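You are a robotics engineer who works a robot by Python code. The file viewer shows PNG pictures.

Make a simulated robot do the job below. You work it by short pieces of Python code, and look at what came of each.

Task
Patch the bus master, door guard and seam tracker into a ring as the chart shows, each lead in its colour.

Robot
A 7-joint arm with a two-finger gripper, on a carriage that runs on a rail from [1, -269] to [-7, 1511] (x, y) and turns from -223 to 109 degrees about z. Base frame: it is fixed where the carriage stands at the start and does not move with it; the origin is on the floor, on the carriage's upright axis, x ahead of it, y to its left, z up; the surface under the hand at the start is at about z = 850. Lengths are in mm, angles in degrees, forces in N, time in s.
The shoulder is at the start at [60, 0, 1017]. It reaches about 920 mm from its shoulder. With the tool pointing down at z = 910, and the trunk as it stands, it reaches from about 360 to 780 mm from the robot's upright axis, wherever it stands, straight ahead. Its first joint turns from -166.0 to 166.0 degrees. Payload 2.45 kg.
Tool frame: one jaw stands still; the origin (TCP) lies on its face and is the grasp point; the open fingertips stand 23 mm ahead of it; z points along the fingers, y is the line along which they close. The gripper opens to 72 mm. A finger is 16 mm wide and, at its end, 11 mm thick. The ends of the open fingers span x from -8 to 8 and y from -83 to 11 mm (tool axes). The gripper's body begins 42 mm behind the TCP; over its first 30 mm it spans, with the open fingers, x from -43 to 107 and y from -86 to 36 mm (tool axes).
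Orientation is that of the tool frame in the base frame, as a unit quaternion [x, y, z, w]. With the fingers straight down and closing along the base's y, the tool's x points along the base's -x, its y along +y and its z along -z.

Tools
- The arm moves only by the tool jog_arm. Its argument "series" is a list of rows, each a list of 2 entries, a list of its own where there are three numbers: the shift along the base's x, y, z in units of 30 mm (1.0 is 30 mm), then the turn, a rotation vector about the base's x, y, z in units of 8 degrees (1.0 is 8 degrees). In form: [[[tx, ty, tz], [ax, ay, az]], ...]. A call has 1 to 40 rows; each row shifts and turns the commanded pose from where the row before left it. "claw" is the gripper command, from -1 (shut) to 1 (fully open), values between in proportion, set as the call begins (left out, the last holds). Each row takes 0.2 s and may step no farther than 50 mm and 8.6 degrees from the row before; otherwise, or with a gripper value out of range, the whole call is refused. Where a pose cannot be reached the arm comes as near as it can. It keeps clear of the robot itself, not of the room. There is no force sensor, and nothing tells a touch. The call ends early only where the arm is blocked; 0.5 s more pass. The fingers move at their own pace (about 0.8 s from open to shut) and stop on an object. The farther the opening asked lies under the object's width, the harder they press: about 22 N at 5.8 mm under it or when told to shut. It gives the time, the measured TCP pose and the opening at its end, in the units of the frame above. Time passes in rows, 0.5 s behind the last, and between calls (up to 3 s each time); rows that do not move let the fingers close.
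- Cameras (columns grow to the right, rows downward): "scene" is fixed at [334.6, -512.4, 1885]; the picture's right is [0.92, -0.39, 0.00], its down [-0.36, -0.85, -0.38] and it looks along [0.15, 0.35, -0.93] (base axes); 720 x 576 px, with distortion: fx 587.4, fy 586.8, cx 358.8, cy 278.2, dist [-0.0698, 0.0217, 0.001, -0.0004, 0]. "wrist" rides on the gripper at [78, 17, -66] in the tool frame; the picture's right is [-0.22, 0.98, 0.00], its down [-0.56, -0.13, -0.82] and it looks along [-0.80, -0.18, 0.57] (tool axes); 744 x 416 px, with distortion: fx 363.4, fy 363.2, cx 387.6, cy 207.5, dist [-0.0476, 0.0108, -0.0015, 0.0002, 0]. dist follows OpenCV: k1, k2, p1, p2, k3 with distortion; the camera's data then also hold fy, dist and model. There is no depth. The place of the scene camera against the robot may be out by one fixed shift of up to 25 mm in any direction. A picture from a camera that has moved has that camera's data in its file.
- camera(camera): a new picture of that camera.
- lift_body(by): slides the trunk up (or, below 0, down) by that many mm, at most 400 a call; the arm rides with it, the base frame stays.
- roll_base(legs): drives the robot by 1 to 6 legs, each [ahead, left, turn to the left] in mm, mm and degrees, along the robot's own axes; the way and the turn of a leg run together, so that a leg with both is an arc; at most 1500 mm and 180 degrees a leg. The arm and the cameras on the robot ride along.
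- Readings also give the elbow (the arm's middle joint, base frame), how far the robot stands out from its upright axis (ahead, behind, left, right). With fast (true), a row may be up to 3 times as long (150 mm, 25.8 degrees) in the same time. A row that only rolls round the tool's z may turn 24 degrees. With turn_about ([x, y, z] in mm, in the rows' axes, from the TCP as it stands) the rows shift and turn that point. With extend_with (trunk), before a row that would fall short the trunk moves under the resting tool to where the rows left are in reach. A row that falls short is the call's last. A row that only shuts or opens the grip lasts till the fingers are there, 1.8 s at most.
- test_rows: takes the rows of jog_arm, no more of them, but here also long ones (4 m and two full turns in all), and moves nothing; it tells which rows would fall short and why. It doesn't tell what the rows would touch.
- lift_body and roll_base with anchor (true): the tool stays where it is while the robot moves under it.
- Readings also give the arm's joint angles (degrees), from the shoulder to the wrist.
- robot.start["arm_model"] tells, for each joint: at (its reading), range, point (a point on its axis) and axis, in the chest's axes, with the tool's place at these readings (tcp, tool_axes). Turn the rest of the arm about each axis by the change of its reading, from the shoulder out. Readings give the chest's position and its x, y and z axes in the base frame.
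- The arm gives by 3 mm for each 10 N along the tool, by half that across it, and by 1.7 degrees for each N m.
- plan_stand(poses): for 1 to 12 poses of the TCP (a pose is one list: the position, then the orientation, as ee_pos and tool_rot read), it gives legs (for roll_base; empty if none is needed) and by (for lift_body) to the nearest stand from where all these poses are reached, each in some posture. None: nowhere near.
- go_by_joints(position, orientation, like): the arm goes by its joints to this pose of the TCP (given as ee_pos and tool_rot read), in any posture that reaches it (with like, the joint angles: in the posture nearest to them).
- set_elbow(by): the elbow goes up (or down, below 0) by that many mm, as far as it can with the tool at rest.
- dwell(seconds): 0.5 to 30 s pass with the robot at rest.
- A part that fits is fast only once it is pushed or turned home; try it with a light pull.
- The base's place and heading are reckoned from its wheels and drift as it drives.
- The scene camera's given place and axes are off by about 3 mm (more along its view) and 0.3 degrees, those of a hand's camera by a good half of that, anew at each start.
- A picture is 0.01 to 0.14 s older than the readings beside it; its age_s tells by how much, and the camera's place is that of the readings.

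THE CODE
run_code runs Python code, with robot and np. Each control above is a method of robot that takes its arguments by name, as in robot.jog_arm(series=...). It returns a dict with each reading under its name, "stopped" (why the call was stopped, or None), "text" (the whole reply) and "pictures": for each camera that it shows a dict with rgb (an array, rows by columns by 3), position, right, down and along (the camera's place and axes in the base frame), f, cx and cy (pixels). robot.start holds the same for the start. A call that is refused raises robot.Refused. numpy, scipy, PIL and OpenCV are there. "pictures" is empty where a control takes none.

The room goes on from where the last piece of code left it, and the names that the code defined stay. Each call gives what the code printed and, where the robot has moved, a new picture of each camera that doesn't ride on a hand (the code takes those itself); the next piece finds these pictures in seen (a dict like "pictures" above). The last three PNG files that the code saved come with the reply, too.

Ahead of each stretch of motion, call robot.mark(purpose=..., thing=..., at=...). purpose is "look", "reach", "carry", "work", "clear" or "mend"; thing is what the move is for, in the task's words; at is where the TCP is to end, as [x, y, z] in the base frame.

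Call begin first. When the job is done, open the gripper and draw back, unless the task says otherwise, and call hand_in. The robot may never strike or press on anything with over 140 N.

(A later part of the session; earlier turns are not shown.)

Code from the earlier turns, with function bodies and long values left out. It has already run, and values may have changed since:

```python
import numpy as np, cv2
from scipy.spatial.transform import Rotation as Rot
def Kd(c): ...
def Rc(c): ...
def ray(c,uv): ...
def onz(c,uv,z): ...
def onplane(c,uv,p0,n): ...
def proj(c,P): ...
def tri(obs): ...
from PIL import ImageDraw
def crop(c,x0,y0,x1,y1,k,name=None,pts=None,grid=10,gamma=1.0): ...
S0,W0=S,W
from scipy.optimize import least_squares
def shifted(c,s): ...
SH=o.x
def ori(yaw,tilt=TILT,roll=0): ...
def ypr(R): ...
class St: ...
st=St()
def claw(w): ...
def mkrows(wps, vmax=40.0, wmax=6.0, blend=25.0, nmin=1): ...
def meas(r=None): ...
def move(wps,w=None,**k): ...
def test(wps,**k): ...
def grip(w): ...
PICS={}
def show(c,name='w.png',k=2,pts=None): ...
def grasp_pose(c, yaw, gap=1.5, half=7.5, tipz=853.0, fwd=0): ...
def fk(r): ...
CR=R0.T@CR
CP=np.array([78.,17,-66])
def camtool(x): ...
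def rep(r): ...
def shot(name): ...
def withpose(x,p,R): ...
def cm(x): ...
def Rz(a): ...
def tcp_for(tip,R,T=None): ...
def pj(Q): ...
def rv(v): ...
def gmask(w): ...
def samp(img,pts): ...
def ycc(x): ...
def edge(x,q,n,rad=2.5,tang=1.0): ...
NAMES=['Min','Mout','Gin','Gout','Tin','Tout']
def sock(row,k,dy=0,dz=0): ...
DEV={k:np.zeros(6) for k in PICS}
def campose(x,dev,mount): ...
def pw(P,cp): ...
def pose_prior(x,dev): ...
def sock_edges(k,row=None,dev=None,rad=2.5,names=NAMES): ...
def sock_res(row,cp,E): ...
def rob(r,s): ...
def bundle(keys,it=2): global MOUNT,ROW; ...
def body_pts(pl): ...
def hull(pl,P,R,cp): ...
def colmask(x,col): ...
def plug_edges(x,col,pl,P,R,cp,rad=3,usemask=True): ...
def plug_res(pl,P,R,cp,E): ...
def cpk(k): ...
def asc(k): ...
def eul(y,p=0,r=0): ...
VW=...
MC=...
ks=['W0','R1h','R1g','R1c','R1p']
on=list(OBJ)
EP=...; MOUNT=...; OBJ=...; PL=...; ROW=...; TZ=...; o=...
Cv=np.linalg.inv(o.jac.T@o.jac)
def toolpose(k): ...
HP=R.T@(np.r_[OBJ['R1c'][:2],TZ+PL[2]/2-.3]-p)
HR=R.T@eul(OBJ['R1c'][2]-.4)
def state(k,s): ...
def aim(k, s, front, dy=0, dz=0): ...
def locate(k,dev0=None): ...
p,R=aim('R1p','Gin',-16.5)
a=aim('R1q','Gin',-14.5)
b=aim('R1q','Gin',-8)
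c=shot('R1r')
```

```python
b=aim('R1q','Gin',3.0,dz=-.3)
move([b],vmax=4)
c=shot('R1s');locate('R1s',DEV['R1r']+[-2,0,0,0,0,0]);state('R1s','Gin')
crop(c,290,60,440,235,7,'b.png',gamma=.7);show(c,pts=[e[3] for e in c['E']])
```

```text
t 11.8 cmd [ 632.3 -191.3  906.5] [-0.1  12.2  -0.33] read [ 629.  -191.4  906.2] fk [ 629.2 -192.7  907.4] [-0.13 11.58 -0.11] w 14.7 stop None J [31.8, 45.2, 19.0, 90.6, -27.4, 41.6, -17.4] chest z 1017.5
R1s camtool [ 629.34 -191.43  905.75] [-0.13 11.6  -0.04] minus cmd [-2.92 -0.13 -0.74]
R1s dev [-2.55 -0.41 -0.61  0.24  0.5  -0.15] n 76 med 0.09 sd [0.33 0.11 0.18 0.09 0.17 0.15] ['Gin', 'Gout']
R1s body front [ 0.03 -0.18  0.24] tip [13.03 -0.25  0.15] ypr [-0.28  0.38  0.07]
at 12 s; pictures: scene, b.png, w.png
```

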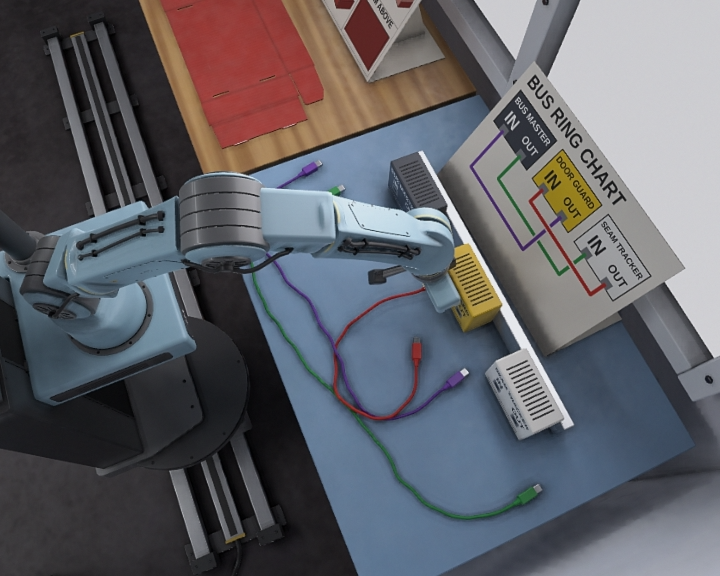

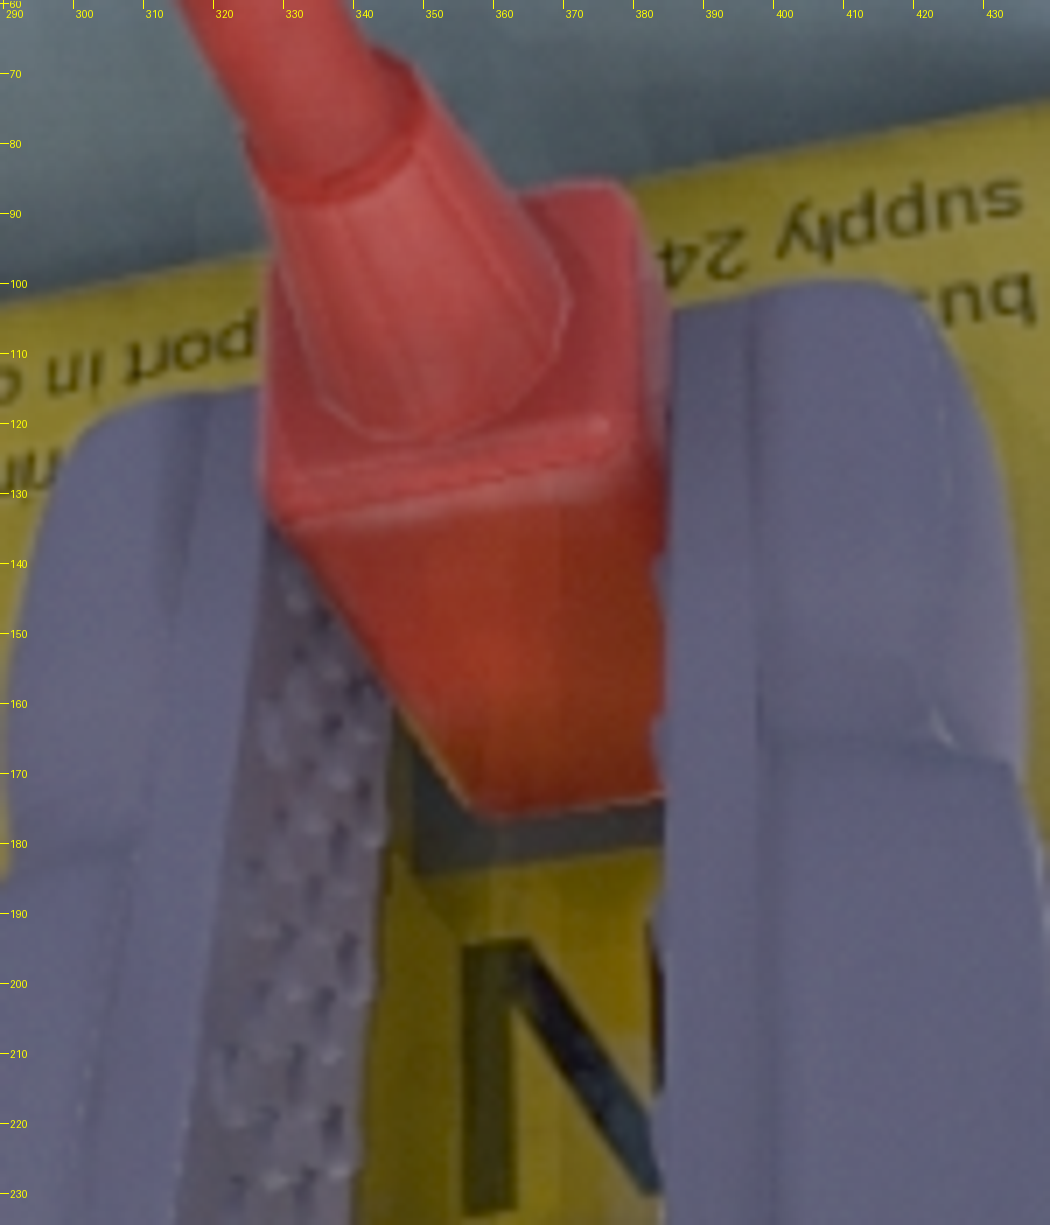

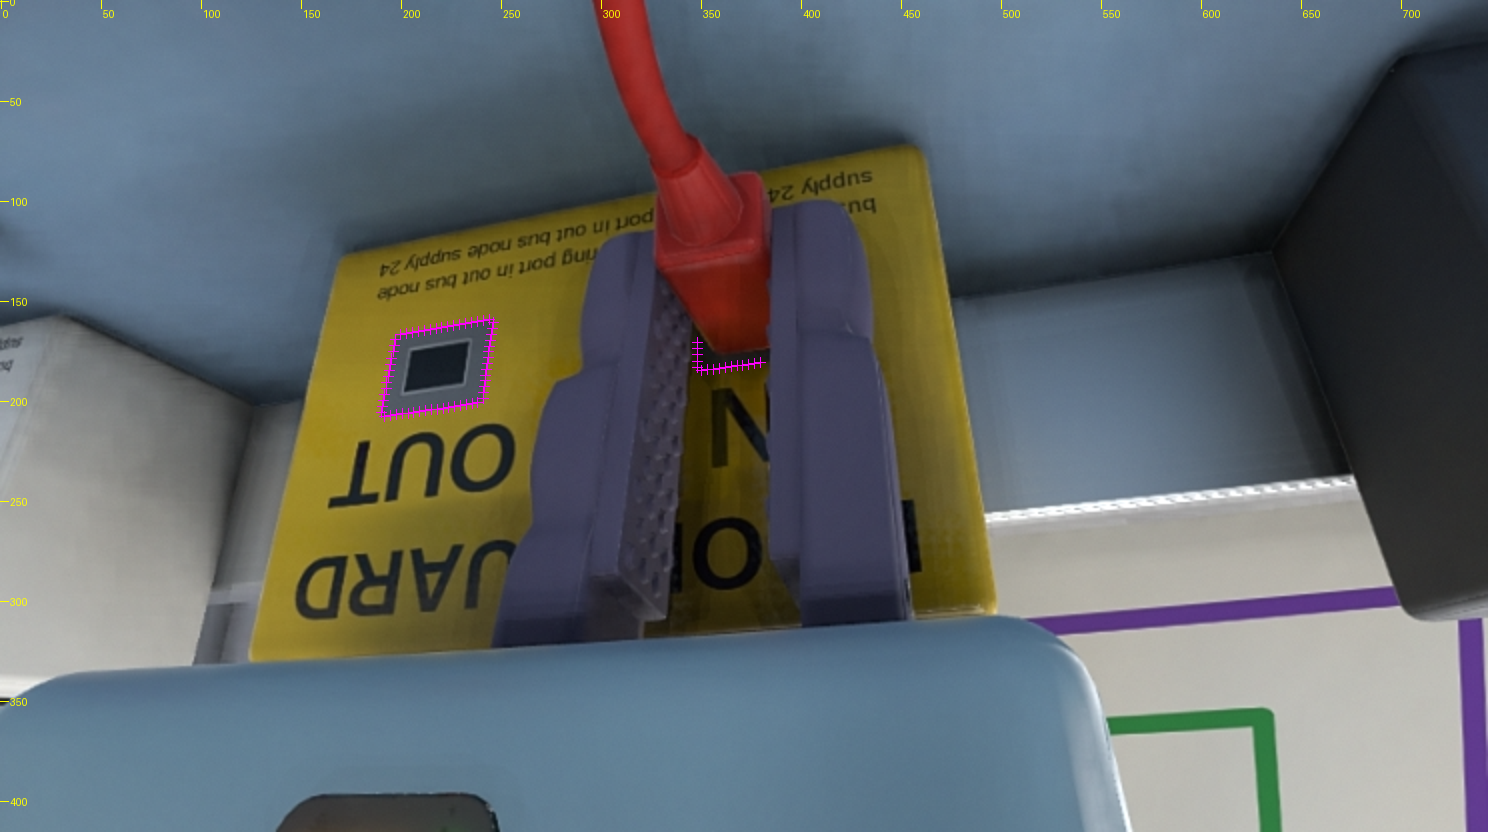

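```python
move([aim('R1q','Gin',4.6,dz=-.3)],vmax=4)
c=shot('R1t');locate('R1t',DEV['R1s']+[-1,0,0,0,0,0]);state('R1t','Gin')
crop(c,290,60,440,235,7,'b.png',gamma=.7)
```

```text
t 12.1 cmd [ 633.9 -191.3  906.5] [-0.1  12.2  -0.33] read [ 629.  -191.4  906.3] fk [ 629.5 -193.1  907.4] [-0.27 11.53 -0.05] w 14.7 stop None J [31.8, 45.3, 19.0, 90.4, -27.4, 41.8, -17.4] chest z 1017.5
R1t camtool [ 629.36 -191.46  905.8 ] [-0.16 11.52 -0.01] minus cmd [-4.5  -0.17 -0.69]
R1t dev [-3.96 -0.45 -0.7   0.21  0.56 -0.23] n 76 med 0.08 sd [0.33 0.11 0.18 0.09 0.17 0.15] ['Gin', 'Gout']
R1t body front [ 0.2  -0.25  0.14] tip [13.2  -0.33  0.04] ypr [-0.36  0.44  0.04]
at 12 s; pictures: scene, b.png
```

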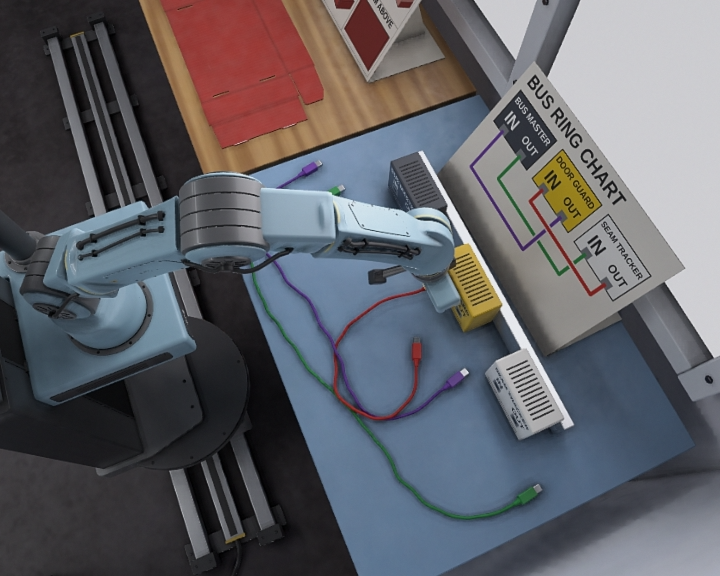

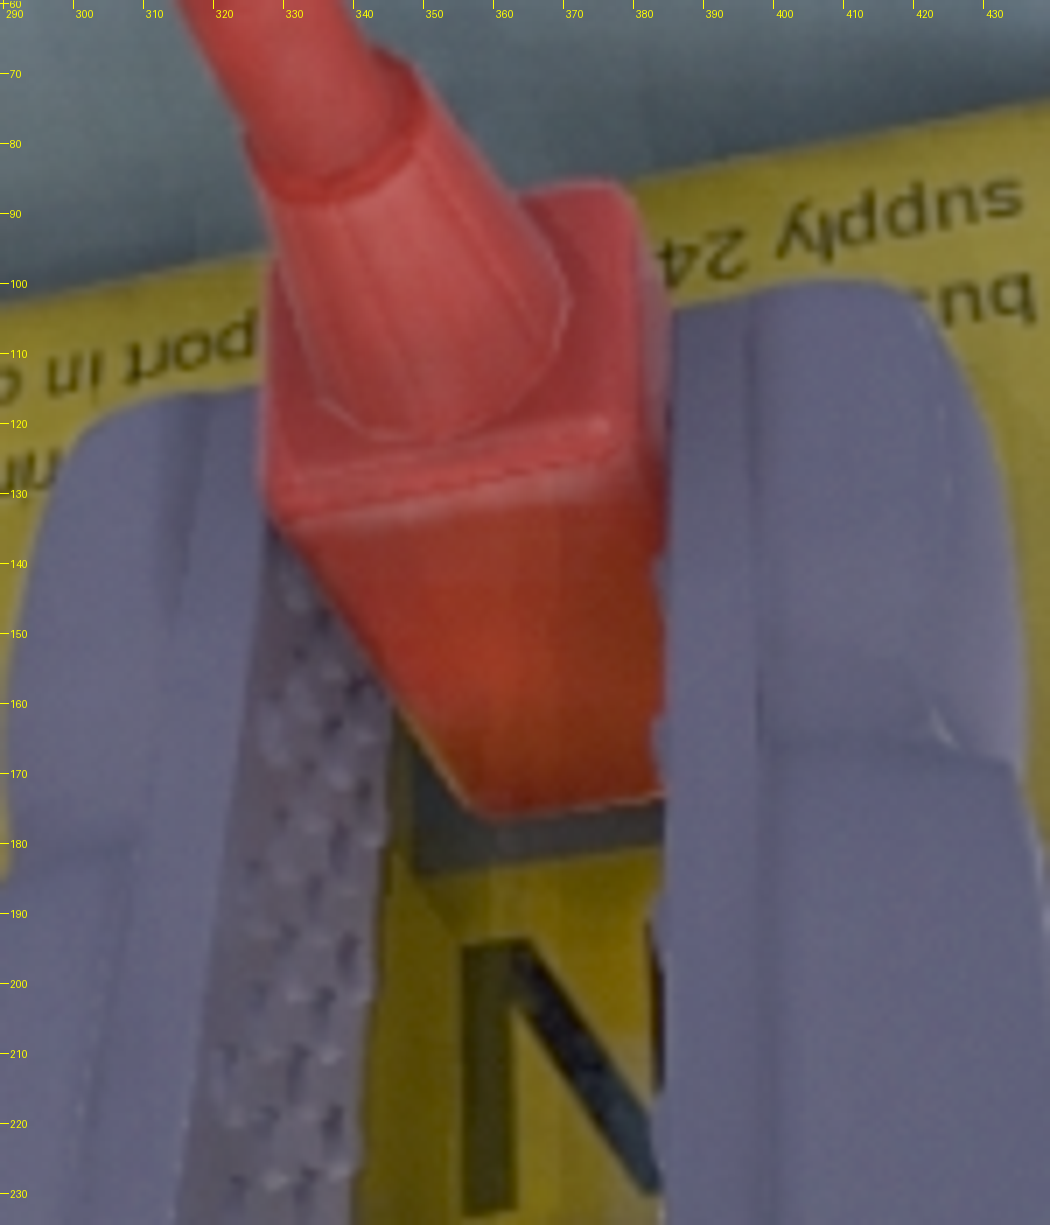

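```python
robot.mark(purpose='work',thing='light pull on red plug in door guard IN',at=aim('R1q','Gin',-1.3)[0].round(0).tolist())
move([aim('R1q','Gin',-1.3,dz=-.3)],vmax=4)
c=shot('R1u');locate('R1u',DEV['R1q']+[1.2,0,0,0,0,0]);state('R1u','Gin')
crop(c,290,60,440,235,7,'b.png',gamma=.7)
```

```text
t 12.7 cmd [ 628.  -191.3  906.5] [-0.1  12.2  -0.33] read [ 628.8 -191.4  906. ] fk [ 627.8 -192.4  906.7] [-0.08 12.08 -0.22] w 14.7 stop None J [31.9, 44.9, 19.0, 91.2, -27.2, 40.6, -17.1] chest z 1016.7
R1u camtool [ 629.73 -193.3   906.72] [-0.11 12.05 -0.27] minus cmd [ 1.77 -1.96  0.23]
R1u dev [ 1.33 -0.31 -0.66  0.14  0.11  0.09] n 77 med 0.08 sd [0.33 0.12 0.17 0.08 0.17 0.15] ['Gin', 'Gout']
R1u body front [-0.23 -0.07  0.33] tip [12.77 -0.08  0.33] ypr [-0.04 -0.01 -0.04]
at 13 s; pictures: scene, b.png
```

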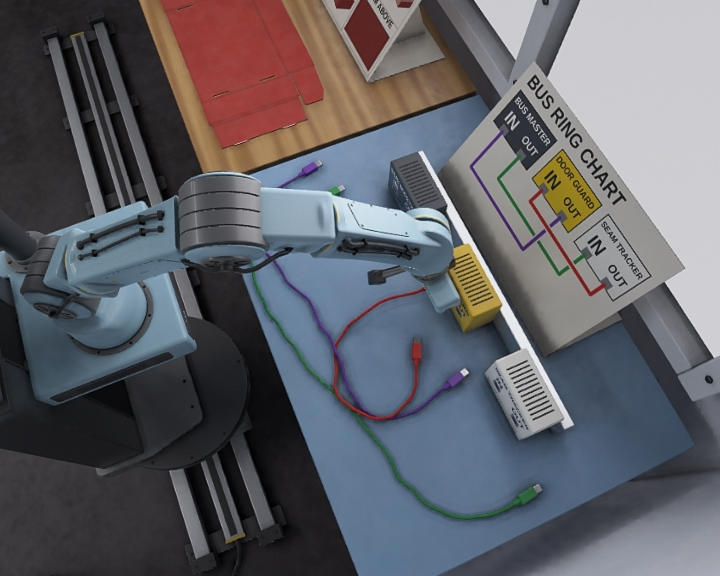

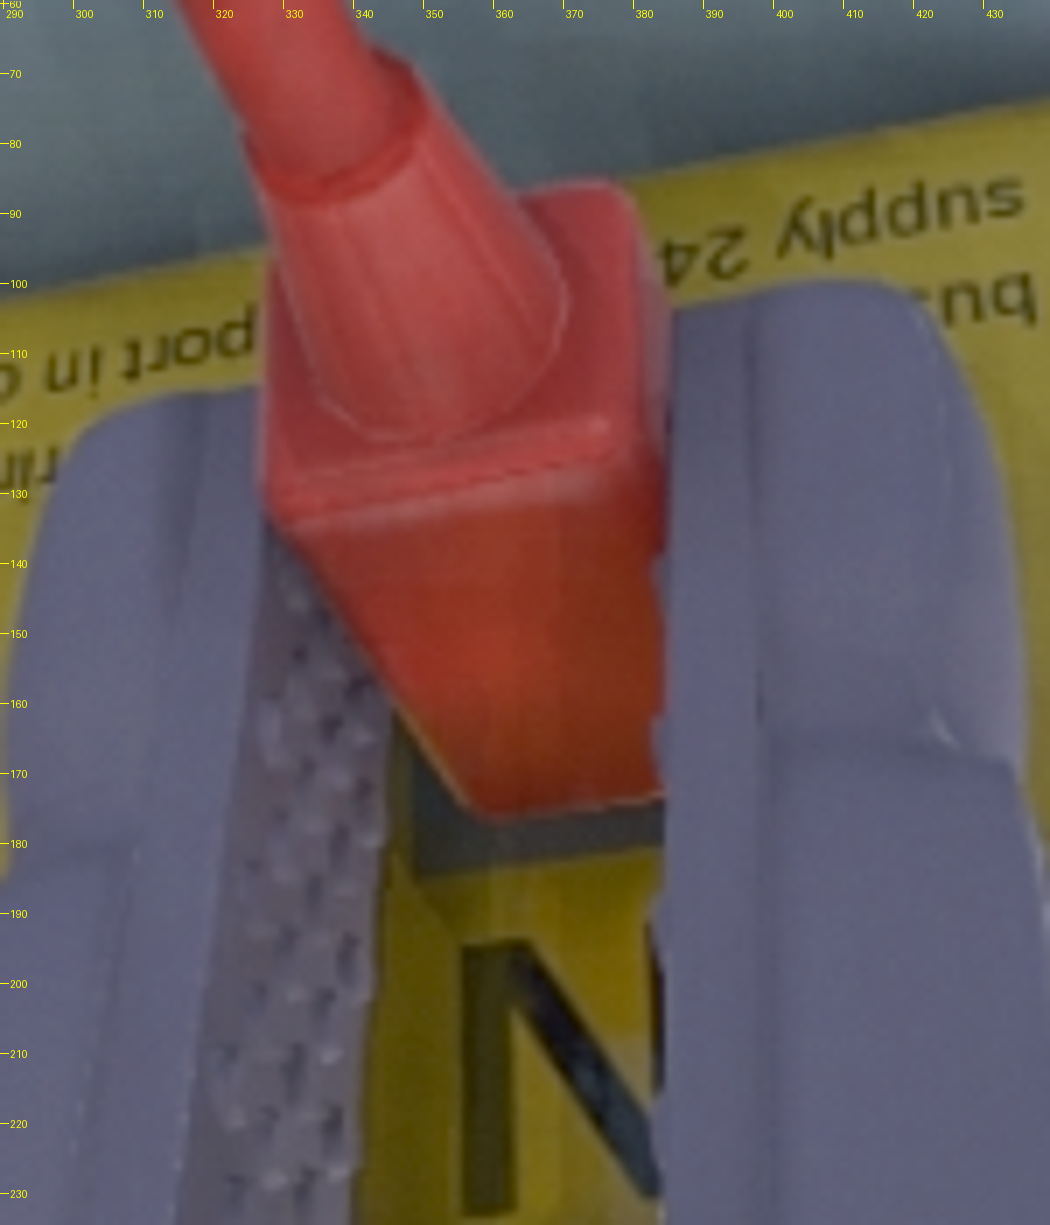

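```python
# register scene camera on points known from the hand camera
def plugpt(o_,f,z): return np.r_[OBJ[o_][:2],TZ+z]+eul(OBJ[o_][2])@np.array([f,0,0])
PP=[(plugpt('R1',0,14),(295,207)),(plugpt('G1',0,14),(331.3,192)),(plugpt('P1',0,14),(309,167)),(plugpt('G1',21,11),(341.5,187.5)),(plugpt('P1',21,11),(318.5,163)),(plugpt('R1',21,11),(303.5,201.5)),
(sock(ROW,'Tout'),(514.5,420)),(sock(ROW,'Tin'),(496.8,385.6)),(sock(ROW,'Gin'),(442.7,280.8)),(sock(ROW,'Gout'),(458.3,311))]
def scam(x,v):
    d=dict(x);d['position']=np.array(S0['position'])+v[:3];d['right'],d['down'],d['along']=(rv(v[3:])@Rc(S0)).T;return d
o=least_squares(lambda v:np.r_[((proj(scam(S0,v),[p for p,_ in PP])-np.array([q for _,q in PP]))/.5).ravel(),v[:3]/15,v[3:]/.3],np.r_[SH,0,0,0]);SV=o.x;print(SV.round(2),(o.fun[:-6]*.5).round(1))
def scene():
    return scam(robot.camera(camera='scene')['pictures']['scene'],SV)
def find_plug(x,col,near,rad=14):
    # colour blob of the body in the scene picture, thin lead removed
    k=6;u0,v0=int(near[0])-rad,int(near[1])-rad
    a=cv2.resize(x['rgb'][v0:v0+2*rad,u0:u0+2*rad],None,fx=k,fy=k,interpolation=cv2.INTER_CUBIC)
    return a
S=scene();crop(S,320,270,490,440,8,'a.png')
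```

```text
[16.35  4.   -3.72  0.05 -0.1  -0.07] [ 0.1 -0.1  0.5 -0.5  0.3  0.1 -0.4  0.4 -0.5 -0.2  0.1  0.1  0.1  0.1 -0.1 -0.2 -0.2 -0.   0.1  0.2]
at 13 s; pictures: a.png
```

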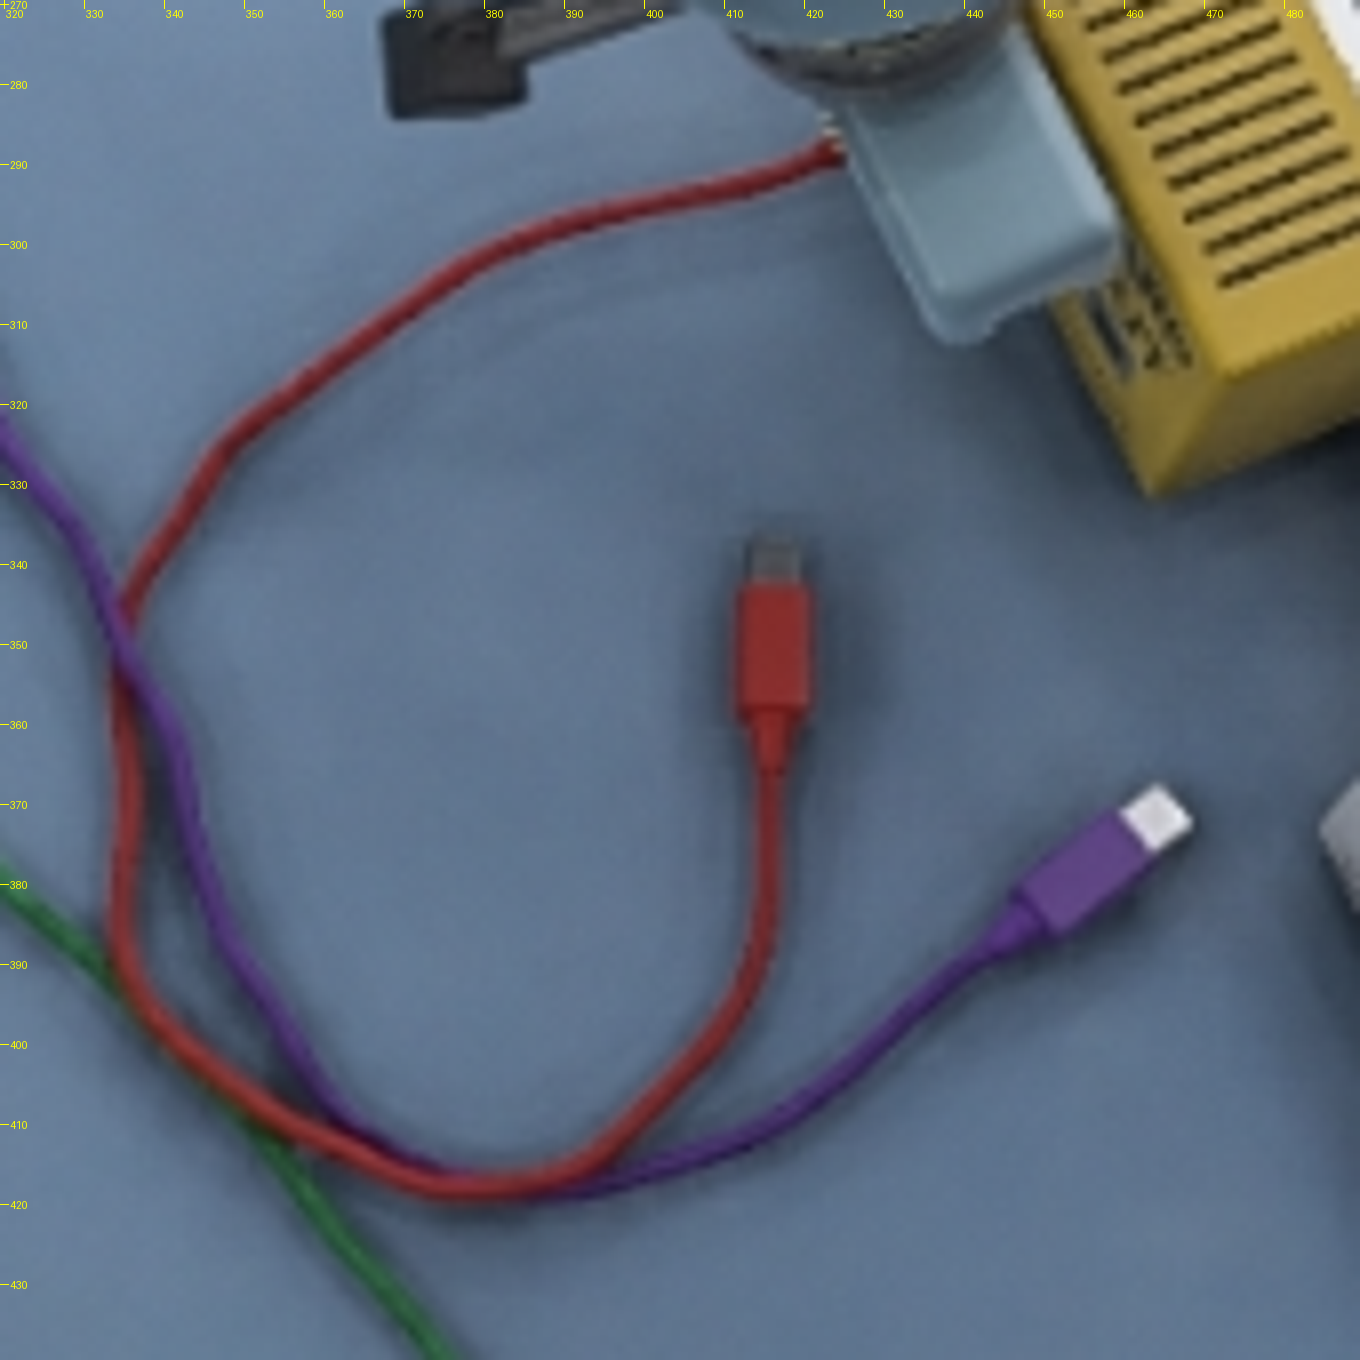

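```python
def scene_plug(S,rear,front):
    a=onz(S,rear,TZ+13);b=onz(S,front,TZ+13);d=b-a;r=np.r_[(a+b)[:2]/2,np.degrees(np.arctan2(d[1],d[0]))];print('plug',r.round(1),'len',np.linalg.norm(d).round(1));return r
g=scene_plug(S,(416,357.8),(416.4,342.7)); print(scene_plug(S,(449,383.3),(461.3,373.3)))
def gpose(g): return grasp_pose(g[:2],g[2],gap=2.0,half=7.7,tipz=TZ+2.0,fwd=-.5)
def hover(g,back=32,up=42):
    p,R=gpose(g);return p+Rz(g[2])@np.array([-back,0,up]),R
gp,gR=gpose(g)
up=(st.p+[-9,1.5,36],st.R)
test([up,hover(g),(gp,gR)])
robot.mark(purpose='clear',thing='red plug in door guard IN',at=up[0].round(0).tolist())
grip(32)
robot.mark(purpose='reach',thing='red lead, far plug',at=gp.round(0).tolist())
move([up,hover(g)],vmax=36,wmax=7.5,blend=16)
c=shot('R2h');c['w']=32;DEV['R2h']=np.zeros(6);show(c)
```

```text
plug [ 553.1 -294.6   63.7] len 27.8
plug [ 594.7 -367.2   15.2] len 28.7
[ 594.74552631 -367.23534117   15.16209254]
every row is in reach
t 13.5 cmd [ 628.  -191.3  906.5] [-0.1  12.2  -0.33] read [ 628.8 -190.9  906. ] fk [ 628.3 -191.5  906.9] [-0.06 12.2  -0.18] w 31.9 stop None J [31.9, 44.9, 19.1, 91.2, -27.2, 40.5, -17.0] chest z 1016.7
t 16.4 cmd [ 528.2 -323.   920.1] [63.7 12.   0. ] read [ 528.  -323.9  919.7] fk [ 527.3 -324.1  920.2] [63.67 11.97  0.03] w 31.9 stop None J [62.7, 50.5, 41.2, 87.8, -40.4, 63.0, -99.3] chest z 1016.8
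R2h camtool [ 528.84 -321.93  918.3 ] [63.64 12.09 -0.01] minus cmd [ 0.64  1.08 -1.84]
at 16 s; pictures: scene, w.png
```

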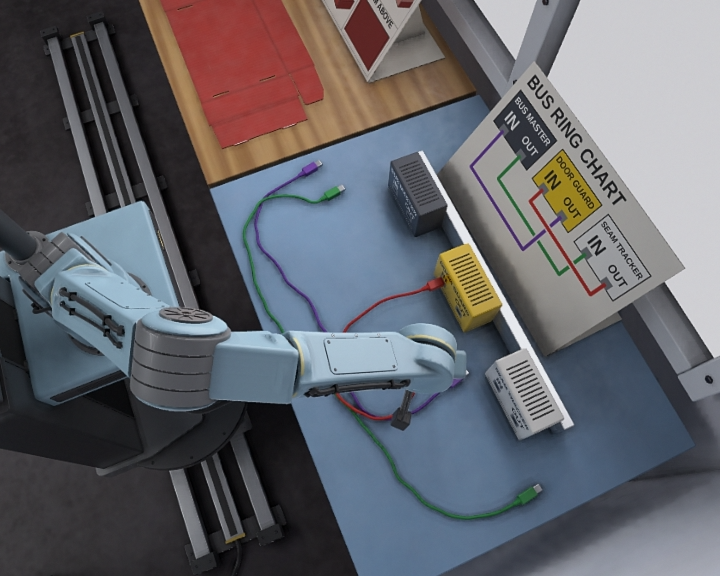

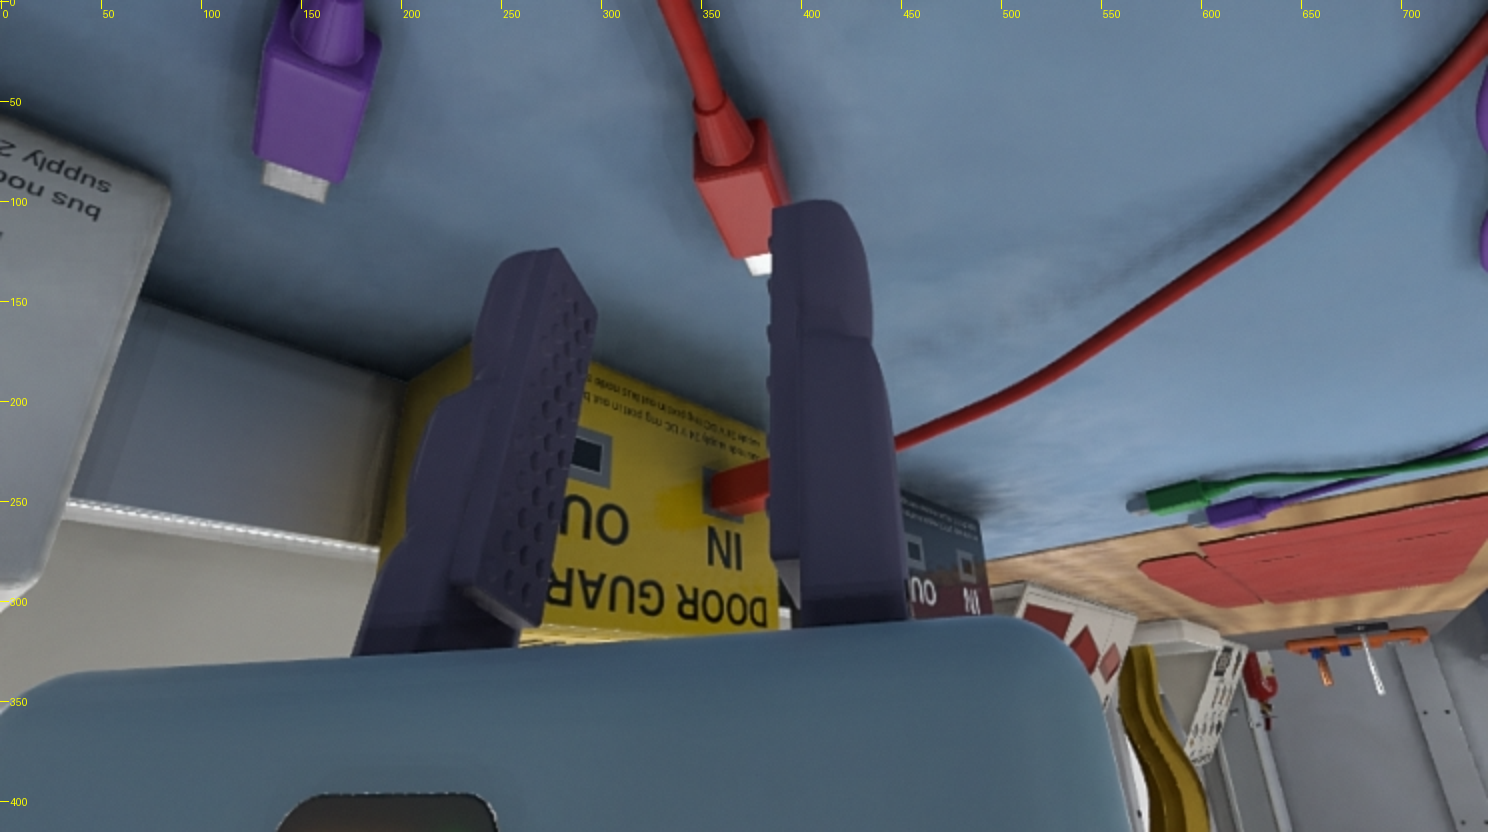

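```python
def fit_table(k,col,g,free=False):
    x=PICS[k];cp=cpk(k);v=np.r_[g[:3],0,0,0]
    def pose(v): return np.r_[v[:2],TZ+PL[2]/2+v[3]],eul(v[2],v[4],v[5])
    for rad in (7,5,3,2):
        E=plug_edges(x,col,PL,*pose(v),cp,rad=rad)
        o=least_squares(lambda v:np.r_[rob(plug_res(PL,*pose(v),cp,E),.4 if rad<5 else 2)*.5,v[3]/(3 if free else .4),v[4:]/(5 if free else .5)],v);v=o.x
    r=plug_res(PL,*pose(v),cp,E);print(k,'plug',v.round(2),'n',len(r),'med',np.median(abs(r)).round(2))
    q,h=hull(PL,*pose(v),cp);x['hull']=q[h.vertices];return v
def showfit(k,name='a.png',kk=7):
    x=PICS[k];h=x['hull'];x0,y0=np.maximum(0,h.min(0)-30).astype(int);x1,y1=np.minimum([744,416],h.max(0)+30).astype(int)
    im=crop(x,int(x0),int(y0),int(x1),int(y1),kk,gamma=.8);d=ImageDraw.Draw(im);pts=[((a-x0+.5)*kk,(b-y0+.5)*kk) for a,b in np.r_[h,h[:1]]];d.line(pts,fill=(255,255,0));im.save(name)
locate('R2h')
v=fit_table('R2h','r',g);fit_table('R2h','r',v,True);showfit('R2h')
fit_table('R2h','p',[594.7,-367.2,15.2]);
crop(c,330,215,400,275,12,'b.png',gamma=.7)
```

```text
R2h dev [-0.86  1.89 -0.6   0.16  0.02  0.11] n 58 med 0.07 sd [0.57 0.3  0.42 0.06 0.17 0.08] ['Gin', 'Gout', 'Min', 'Mout']
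R2h plug [ 553.74 -295.2    64.52   -0.06    0.06   -0.06] n 64 med 0.1
R2h plug [ 553.67 -295.29   64.5     0.04    0.32   -0.27] n 63 med 0.1
R2h plug [ 595.2  -367.67   14.96    0.     -0.04    0.29] n 84 med 0.17
at 16 s; pictures: a.png, b.png
```

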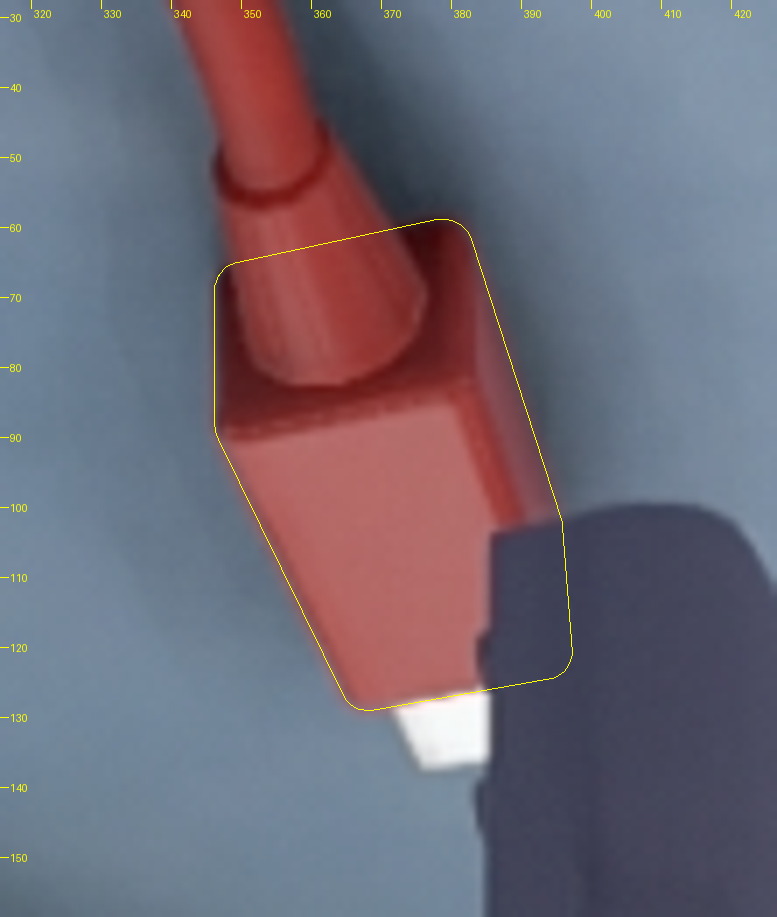

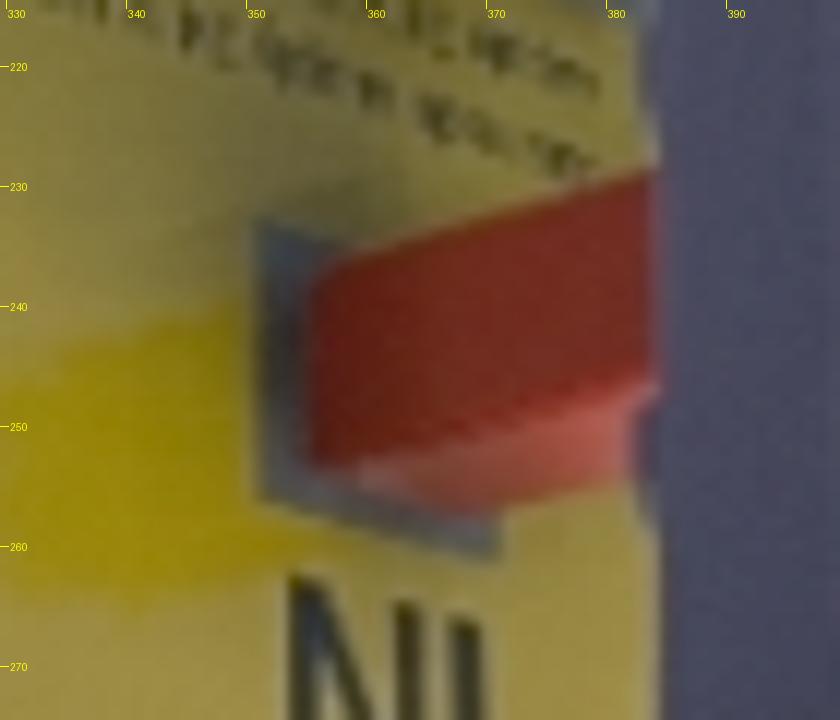

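```python
HP0,HR0=HP.copy(),HR.copy()
def grasp_cmd(k,v,gap=2.0):
    R=ori(v[2]);p=np.r_[v[:2],TZ+PL[2]/2+(v[3] if len(v)>3 else 0)]-R@np.array([0.,-7.7-gap,17.5])
    return p-DEV[k][:3],rv(DEV[k][3:]).T@R
def descend(k,v,name,col,thing):
    gp,gR=grasp_cmd(k,v)
    robot.mark(purpose='reach',thing=thing,at=gp.round(0).tolist())
    move([(gp+Rz(v[2])@np.array([-4,0,19]),gR),(gp,gR)],vmax=20,blend=12)
    c=shot(name);c['w']=st.last['gripper_width'];DEV[name]=DEV[k].copy()
    u=fit_table(name,col,v);p,R=toolpose(name);print('in tool',(R.T@(np.r_[u[:2],TZ+PL[2]/2+u[3]]-p)).round(2),'yaw diff',(u[2]-ypr(R)[0]).round(2));return R.T@(np.r_[u[:2],TZ+PL[2]/2+u[3]]-p)
def fit_hand(k,col,start=None):
    # pose of the held plug in the tool frame
    global HP,HR
    x=PICS[k];cp=(CP+MOUNT[:3],rv(MOUNT[3:])@CR);P0,M0=start or (HP0,HR0);v=np.zeros(6)
    def pose(v): return P0+v[:3],rv(v[3:])@M0
    for rad in (7,5,3,2):
        E=plug_edges(x,col,PL,*pose(v),cp,rad=rad)
        o=least_squares(lambda v:np.r_[rob(plug_res(PL,*pose(v),cp,E),.4 if rad<5 else 2)*.5,v/np.array([3,.15,1.,.3,2,.3])],v);v=o.x
    r=plug_res(PL,*pose(v),cp,E);print(k,'hand',pose(v)[0].round(2),'rot',v[3:].round(2),'n',len(r),'med',np.median(abs(r)).round(2),'sd',np.sqrt(np.diag(np.linalg.inv(o.jac.T@o.jac))).round(2))
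    q,h=hull(PL,*pose(v),cp);x['hull']=q[h.vertices];return pose(v)
for k in ('R1c','R1p','R1q','R1r','R1t'): fit_hand(k,'r')
t=descend('R2h',v,'R2g','r','red lead, far plug')
if abs(t[0])<3 and -13<t[1]<-7 and 15.5<t[2]<19.5:
    grip(0);c=shot('R2c');c['w']=st.last['gripper_width'];HP,HR=fit_hand('R2c','r');showfit('R2c')
else: show(PICS['R2g'])
```

```text
R1c hand [ 0.15 -7.71 17.41] rot [-0.    0.09 -0.11] n 67 med 0.15 sd [0.26 0.11 0.29 0.29 0.5  0.24]
R1p hand [-0.22 -7.75 17.81] rot [ 0.08 -0.72 -0.23] n 65 med 0.26 sd [0.27 0.12 0.32 0.29 0.53 0.27]
R1q hand [-0.34 -7.76 17.87] rot [ 0.01 -0.84  0.06] n 72 med 0.2 sd [0.27 0.11 0.32 0.28 0.54 0.23]
R1r hand [-0.23 -7.73 17.86] rot [-0.03 -0.32  0.08] n 74 med 0.27 sd [0.27 0.11 0.31 0.28 0.55 0.23]
R1t hand [ 0.01 -7.68 17.61] rot [-0.01 -0.66  0.08] n 68 med 0.3 sd [0.27 0.12 0.31 0.29 0.54 0.23]
t 17.6 cmd [ 544.3 -296.2  878.1] [64.4  11.86 -0.09] read [ 543.4 -297.2  876.9] fk [ 543.5 -298.1  878.4] [64.08 11.95  0.  ] w 31.9 stop None J [58.9, 53.7, 39.4, 89.5, -40.7, 56.7, -93.9] chest z 1016.8
R2g camtool [ 544.19 -295.47  876.59] [64.17 12.1   0.09] minus cmd [-0.09  0.73 -1.48]
R2g plug [ 553.54 -295.09   64.6     0.19    0.15   -0.21] n 77 med 0.14
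in tool [-0.06 -9.48 17.25] yaw diff 0.08
t 18.4 cmd [ 544.3 -296.2  878.1] [64.4  11.86 -0.09] read [ 543.5 -297.3  876.9] fk [ 543.8 -297.8  878.2] [64.58 12.    0.02] w 14.7 stop None J [58.9, 53.8, 39.5, 89.4, -40.8, 56.9, -94.4] chest z 1016.8
R2c camtool [ 544.09 -296.51  876.82] [64.68 12.11  0.02] minus cmd [-0.19 -0.31 -1.25]
R2c hand [ 0.32 -7.65 16.9 ] rot [-0.02  0.15  0.12] n 67 med 0.16 sd [0.26 0.11 0.3  0.29 0.49 0.23]
at 18 s; pictures: scene, a.png
```

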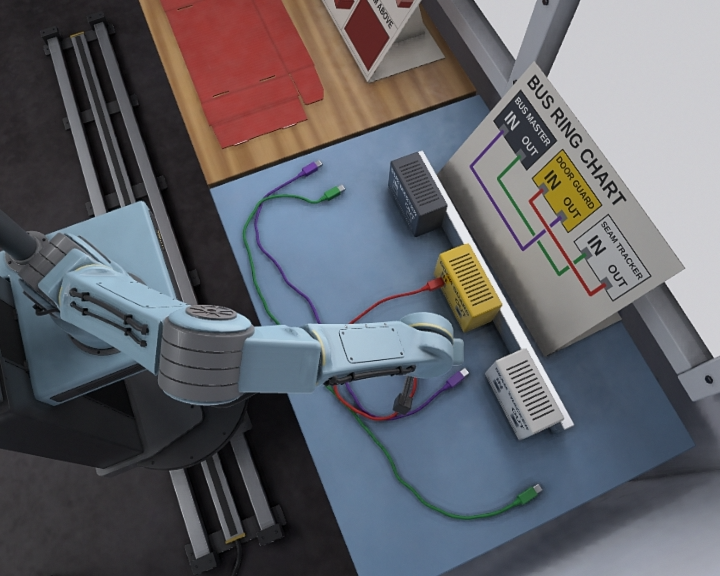

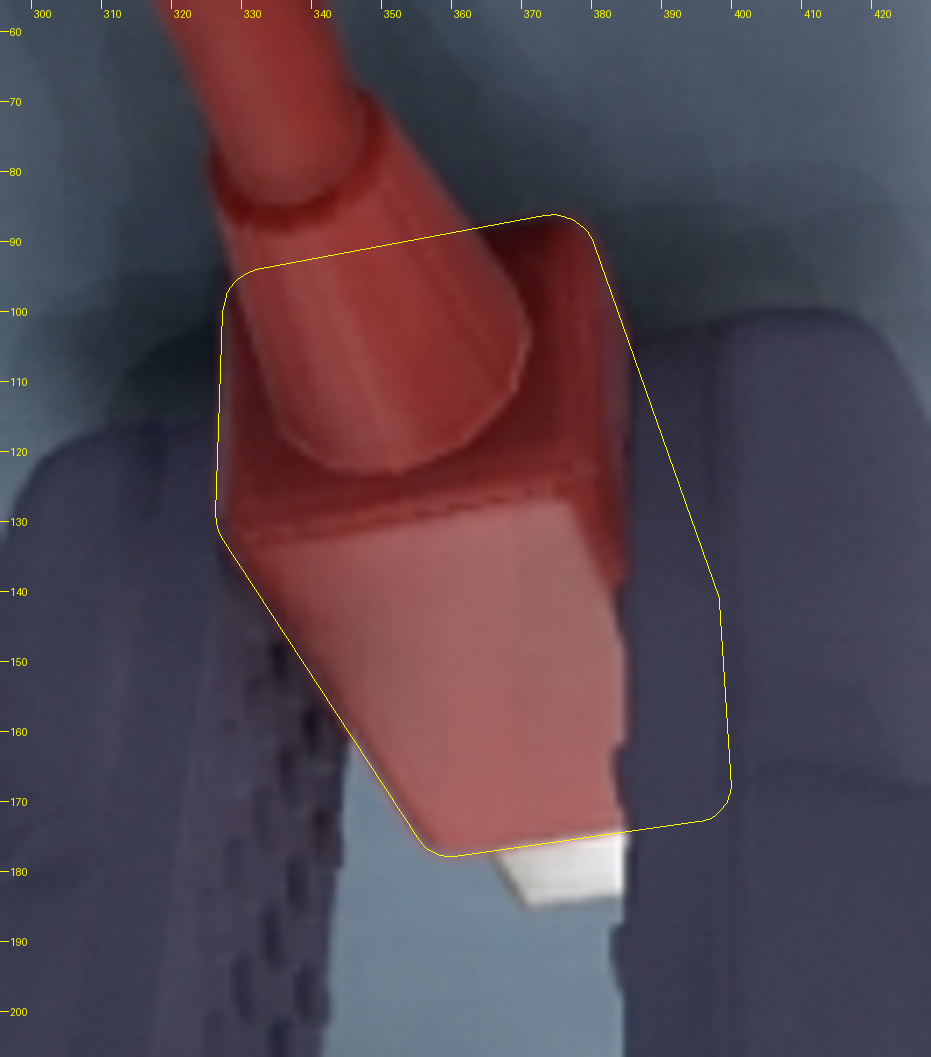

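```python
REF=fit_hand('R1c','r')
def set_hand(k,col):
    global HP,HR
    P,M=fit_hand(k,col);HP=HP0+P-REF[0];HR=M@REF[1].T@HR0;print('HP',HP.round(2))
set_hand('R2c','r')
def q(R): return Rot.from_matrix(R).as_quat().tolist()
poses=[list(p)+q(R) for p,R in [((634,-466,906),ori(0)),((612,-590,878),ori(7)),((560,-590,940),ori(7))]]
print(robot.plan_stand(poses=poses)['text'])
# reach seen from a stand 190 mm to the right
test([((600,-400,940),ori(7)),((615,-400,878),ori(7))])
R=ori(0.2)
robot.mark(purpose='carry',thing='red lead to seam tracker OUT',at=[630,-466,906])
move([(st.p+[1,0,20],ori(62)),((578,-276,910),R)],vmax=36,wmax=7.5,blend=14)
```

```text
R1c hand [ 0.15 -7.71 17.41] rot [-0.    0.09 -0.11] n 67 med 0.15 sd [0.26 0.11 0.29 0.29 0.5  0.24]
R2c hand [ 0.32 -7.65 16.9 ] rot [-0.02  0.15  0.12] n 67 med 0.16 sd [0.26 0.11 0.3  0.29 0.49 0.23]
HP [ 0.26 -7.64 17.33]
legs: [[1.3, -266.8, 0.0]]
by: 0.0
every row is in reach
t 20.9 cmd [ 578. -276.  910.] [ 0.2 12.   0. ] read [ 577.2 -276.7  910.6] fk [ 576.8 -277.   909.6] [ 0.36 12.13  0.16] w 14.7 stop None J [44.1, 43.9, 21.7, 93.6, -25.8, 40.5, -28.4] chest z 1016.4
at 21 s; pictures: scene
```

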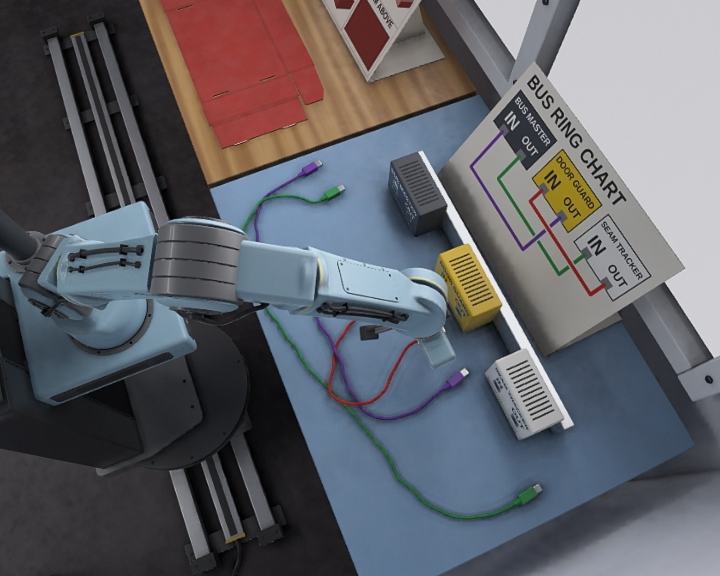

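```python
print(st.last['elbow'],st.last['stands out'],st.last['robot x, y, heading'],st.last['chest position'])
b0=np.array(st.last['robot x, y, heading']);ch0=np.array(st.last['chest position'])
r=robot.roll_base(legs=[[0,-195,0]]);print(r['text'])
b1=np.array(r['robot x, y, heading']);print(b1-b0,np.array(r['chest position'])-ch0)
dh=b1[2]-b0[2];st.p=np.r_[b1[:2],0]+Rz(dh)@(st.p-np.r_[b0[:2],0]);st.R=Rz(dh)@st.R;rep(r)
c=shot('R2p');c['w']=14.7;DEV['R2p']=np.zeros(6)
cp=cpk('R2p');show(c,pts=[pw(sock(ROW,s,a*11,b*9),cp)[0] for s in NAMES[2:] for a in(-1,1) for b in(-1,1)])
```

```text
[291.1, -201.8, 1285.7] [610.0, 228.0, 1721.0, 480.0] [-0.2, -2.9, 0.2] [-1.2, -0.3, 1016.4]
clock: 23.5
ee_pos: [578.0, -475.6, 910.0]
tool_rot: [-0.001, 0.994, 0.001, 0.107]
gripper_width: 14.7
joint angles: [44.1, 43.9, 21.7, 93.6, -25.8, 40.5, -28.4]
elbow: [291.4, -403.3, 1283.6]
trunk travel left (down, up): [-499.0, 91.0]
robot x, y, heading: [0.8, -197.3, -0.1]
stands out: [610.0, 228.0, 1919.0, 355.0]
chest position: [0.1, -198.3, 1016.3]
chest axes: [[1.0, -0.0025, 0.0], [0.0025, 1.0, 0.0001], [0.0, -0.0001, 1.0]]
[   1.  -194.4   -0.3] [   1.3 -198.    -0.1]
t 23.5 cmd [ 577.6 -473.4  910. ] [-0.1 12.   0. ] read [ 578.  -475.6  910. ] fk [ 577.4 -476.5  909.5] [ 0.22 12.14  0.17] w 14.7 stop None J [44.1, 43.9, 21.7, 93.6, -25.8, 40.5, -28.4] chest z 1016.3
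R2p camtool [ 579.49 -475.4   909.25] [ 0.33 12.2   0.09] minus cmd [ 1.92 -1.97 -0.75]
at 24 s; pictures: scene, w.png
```

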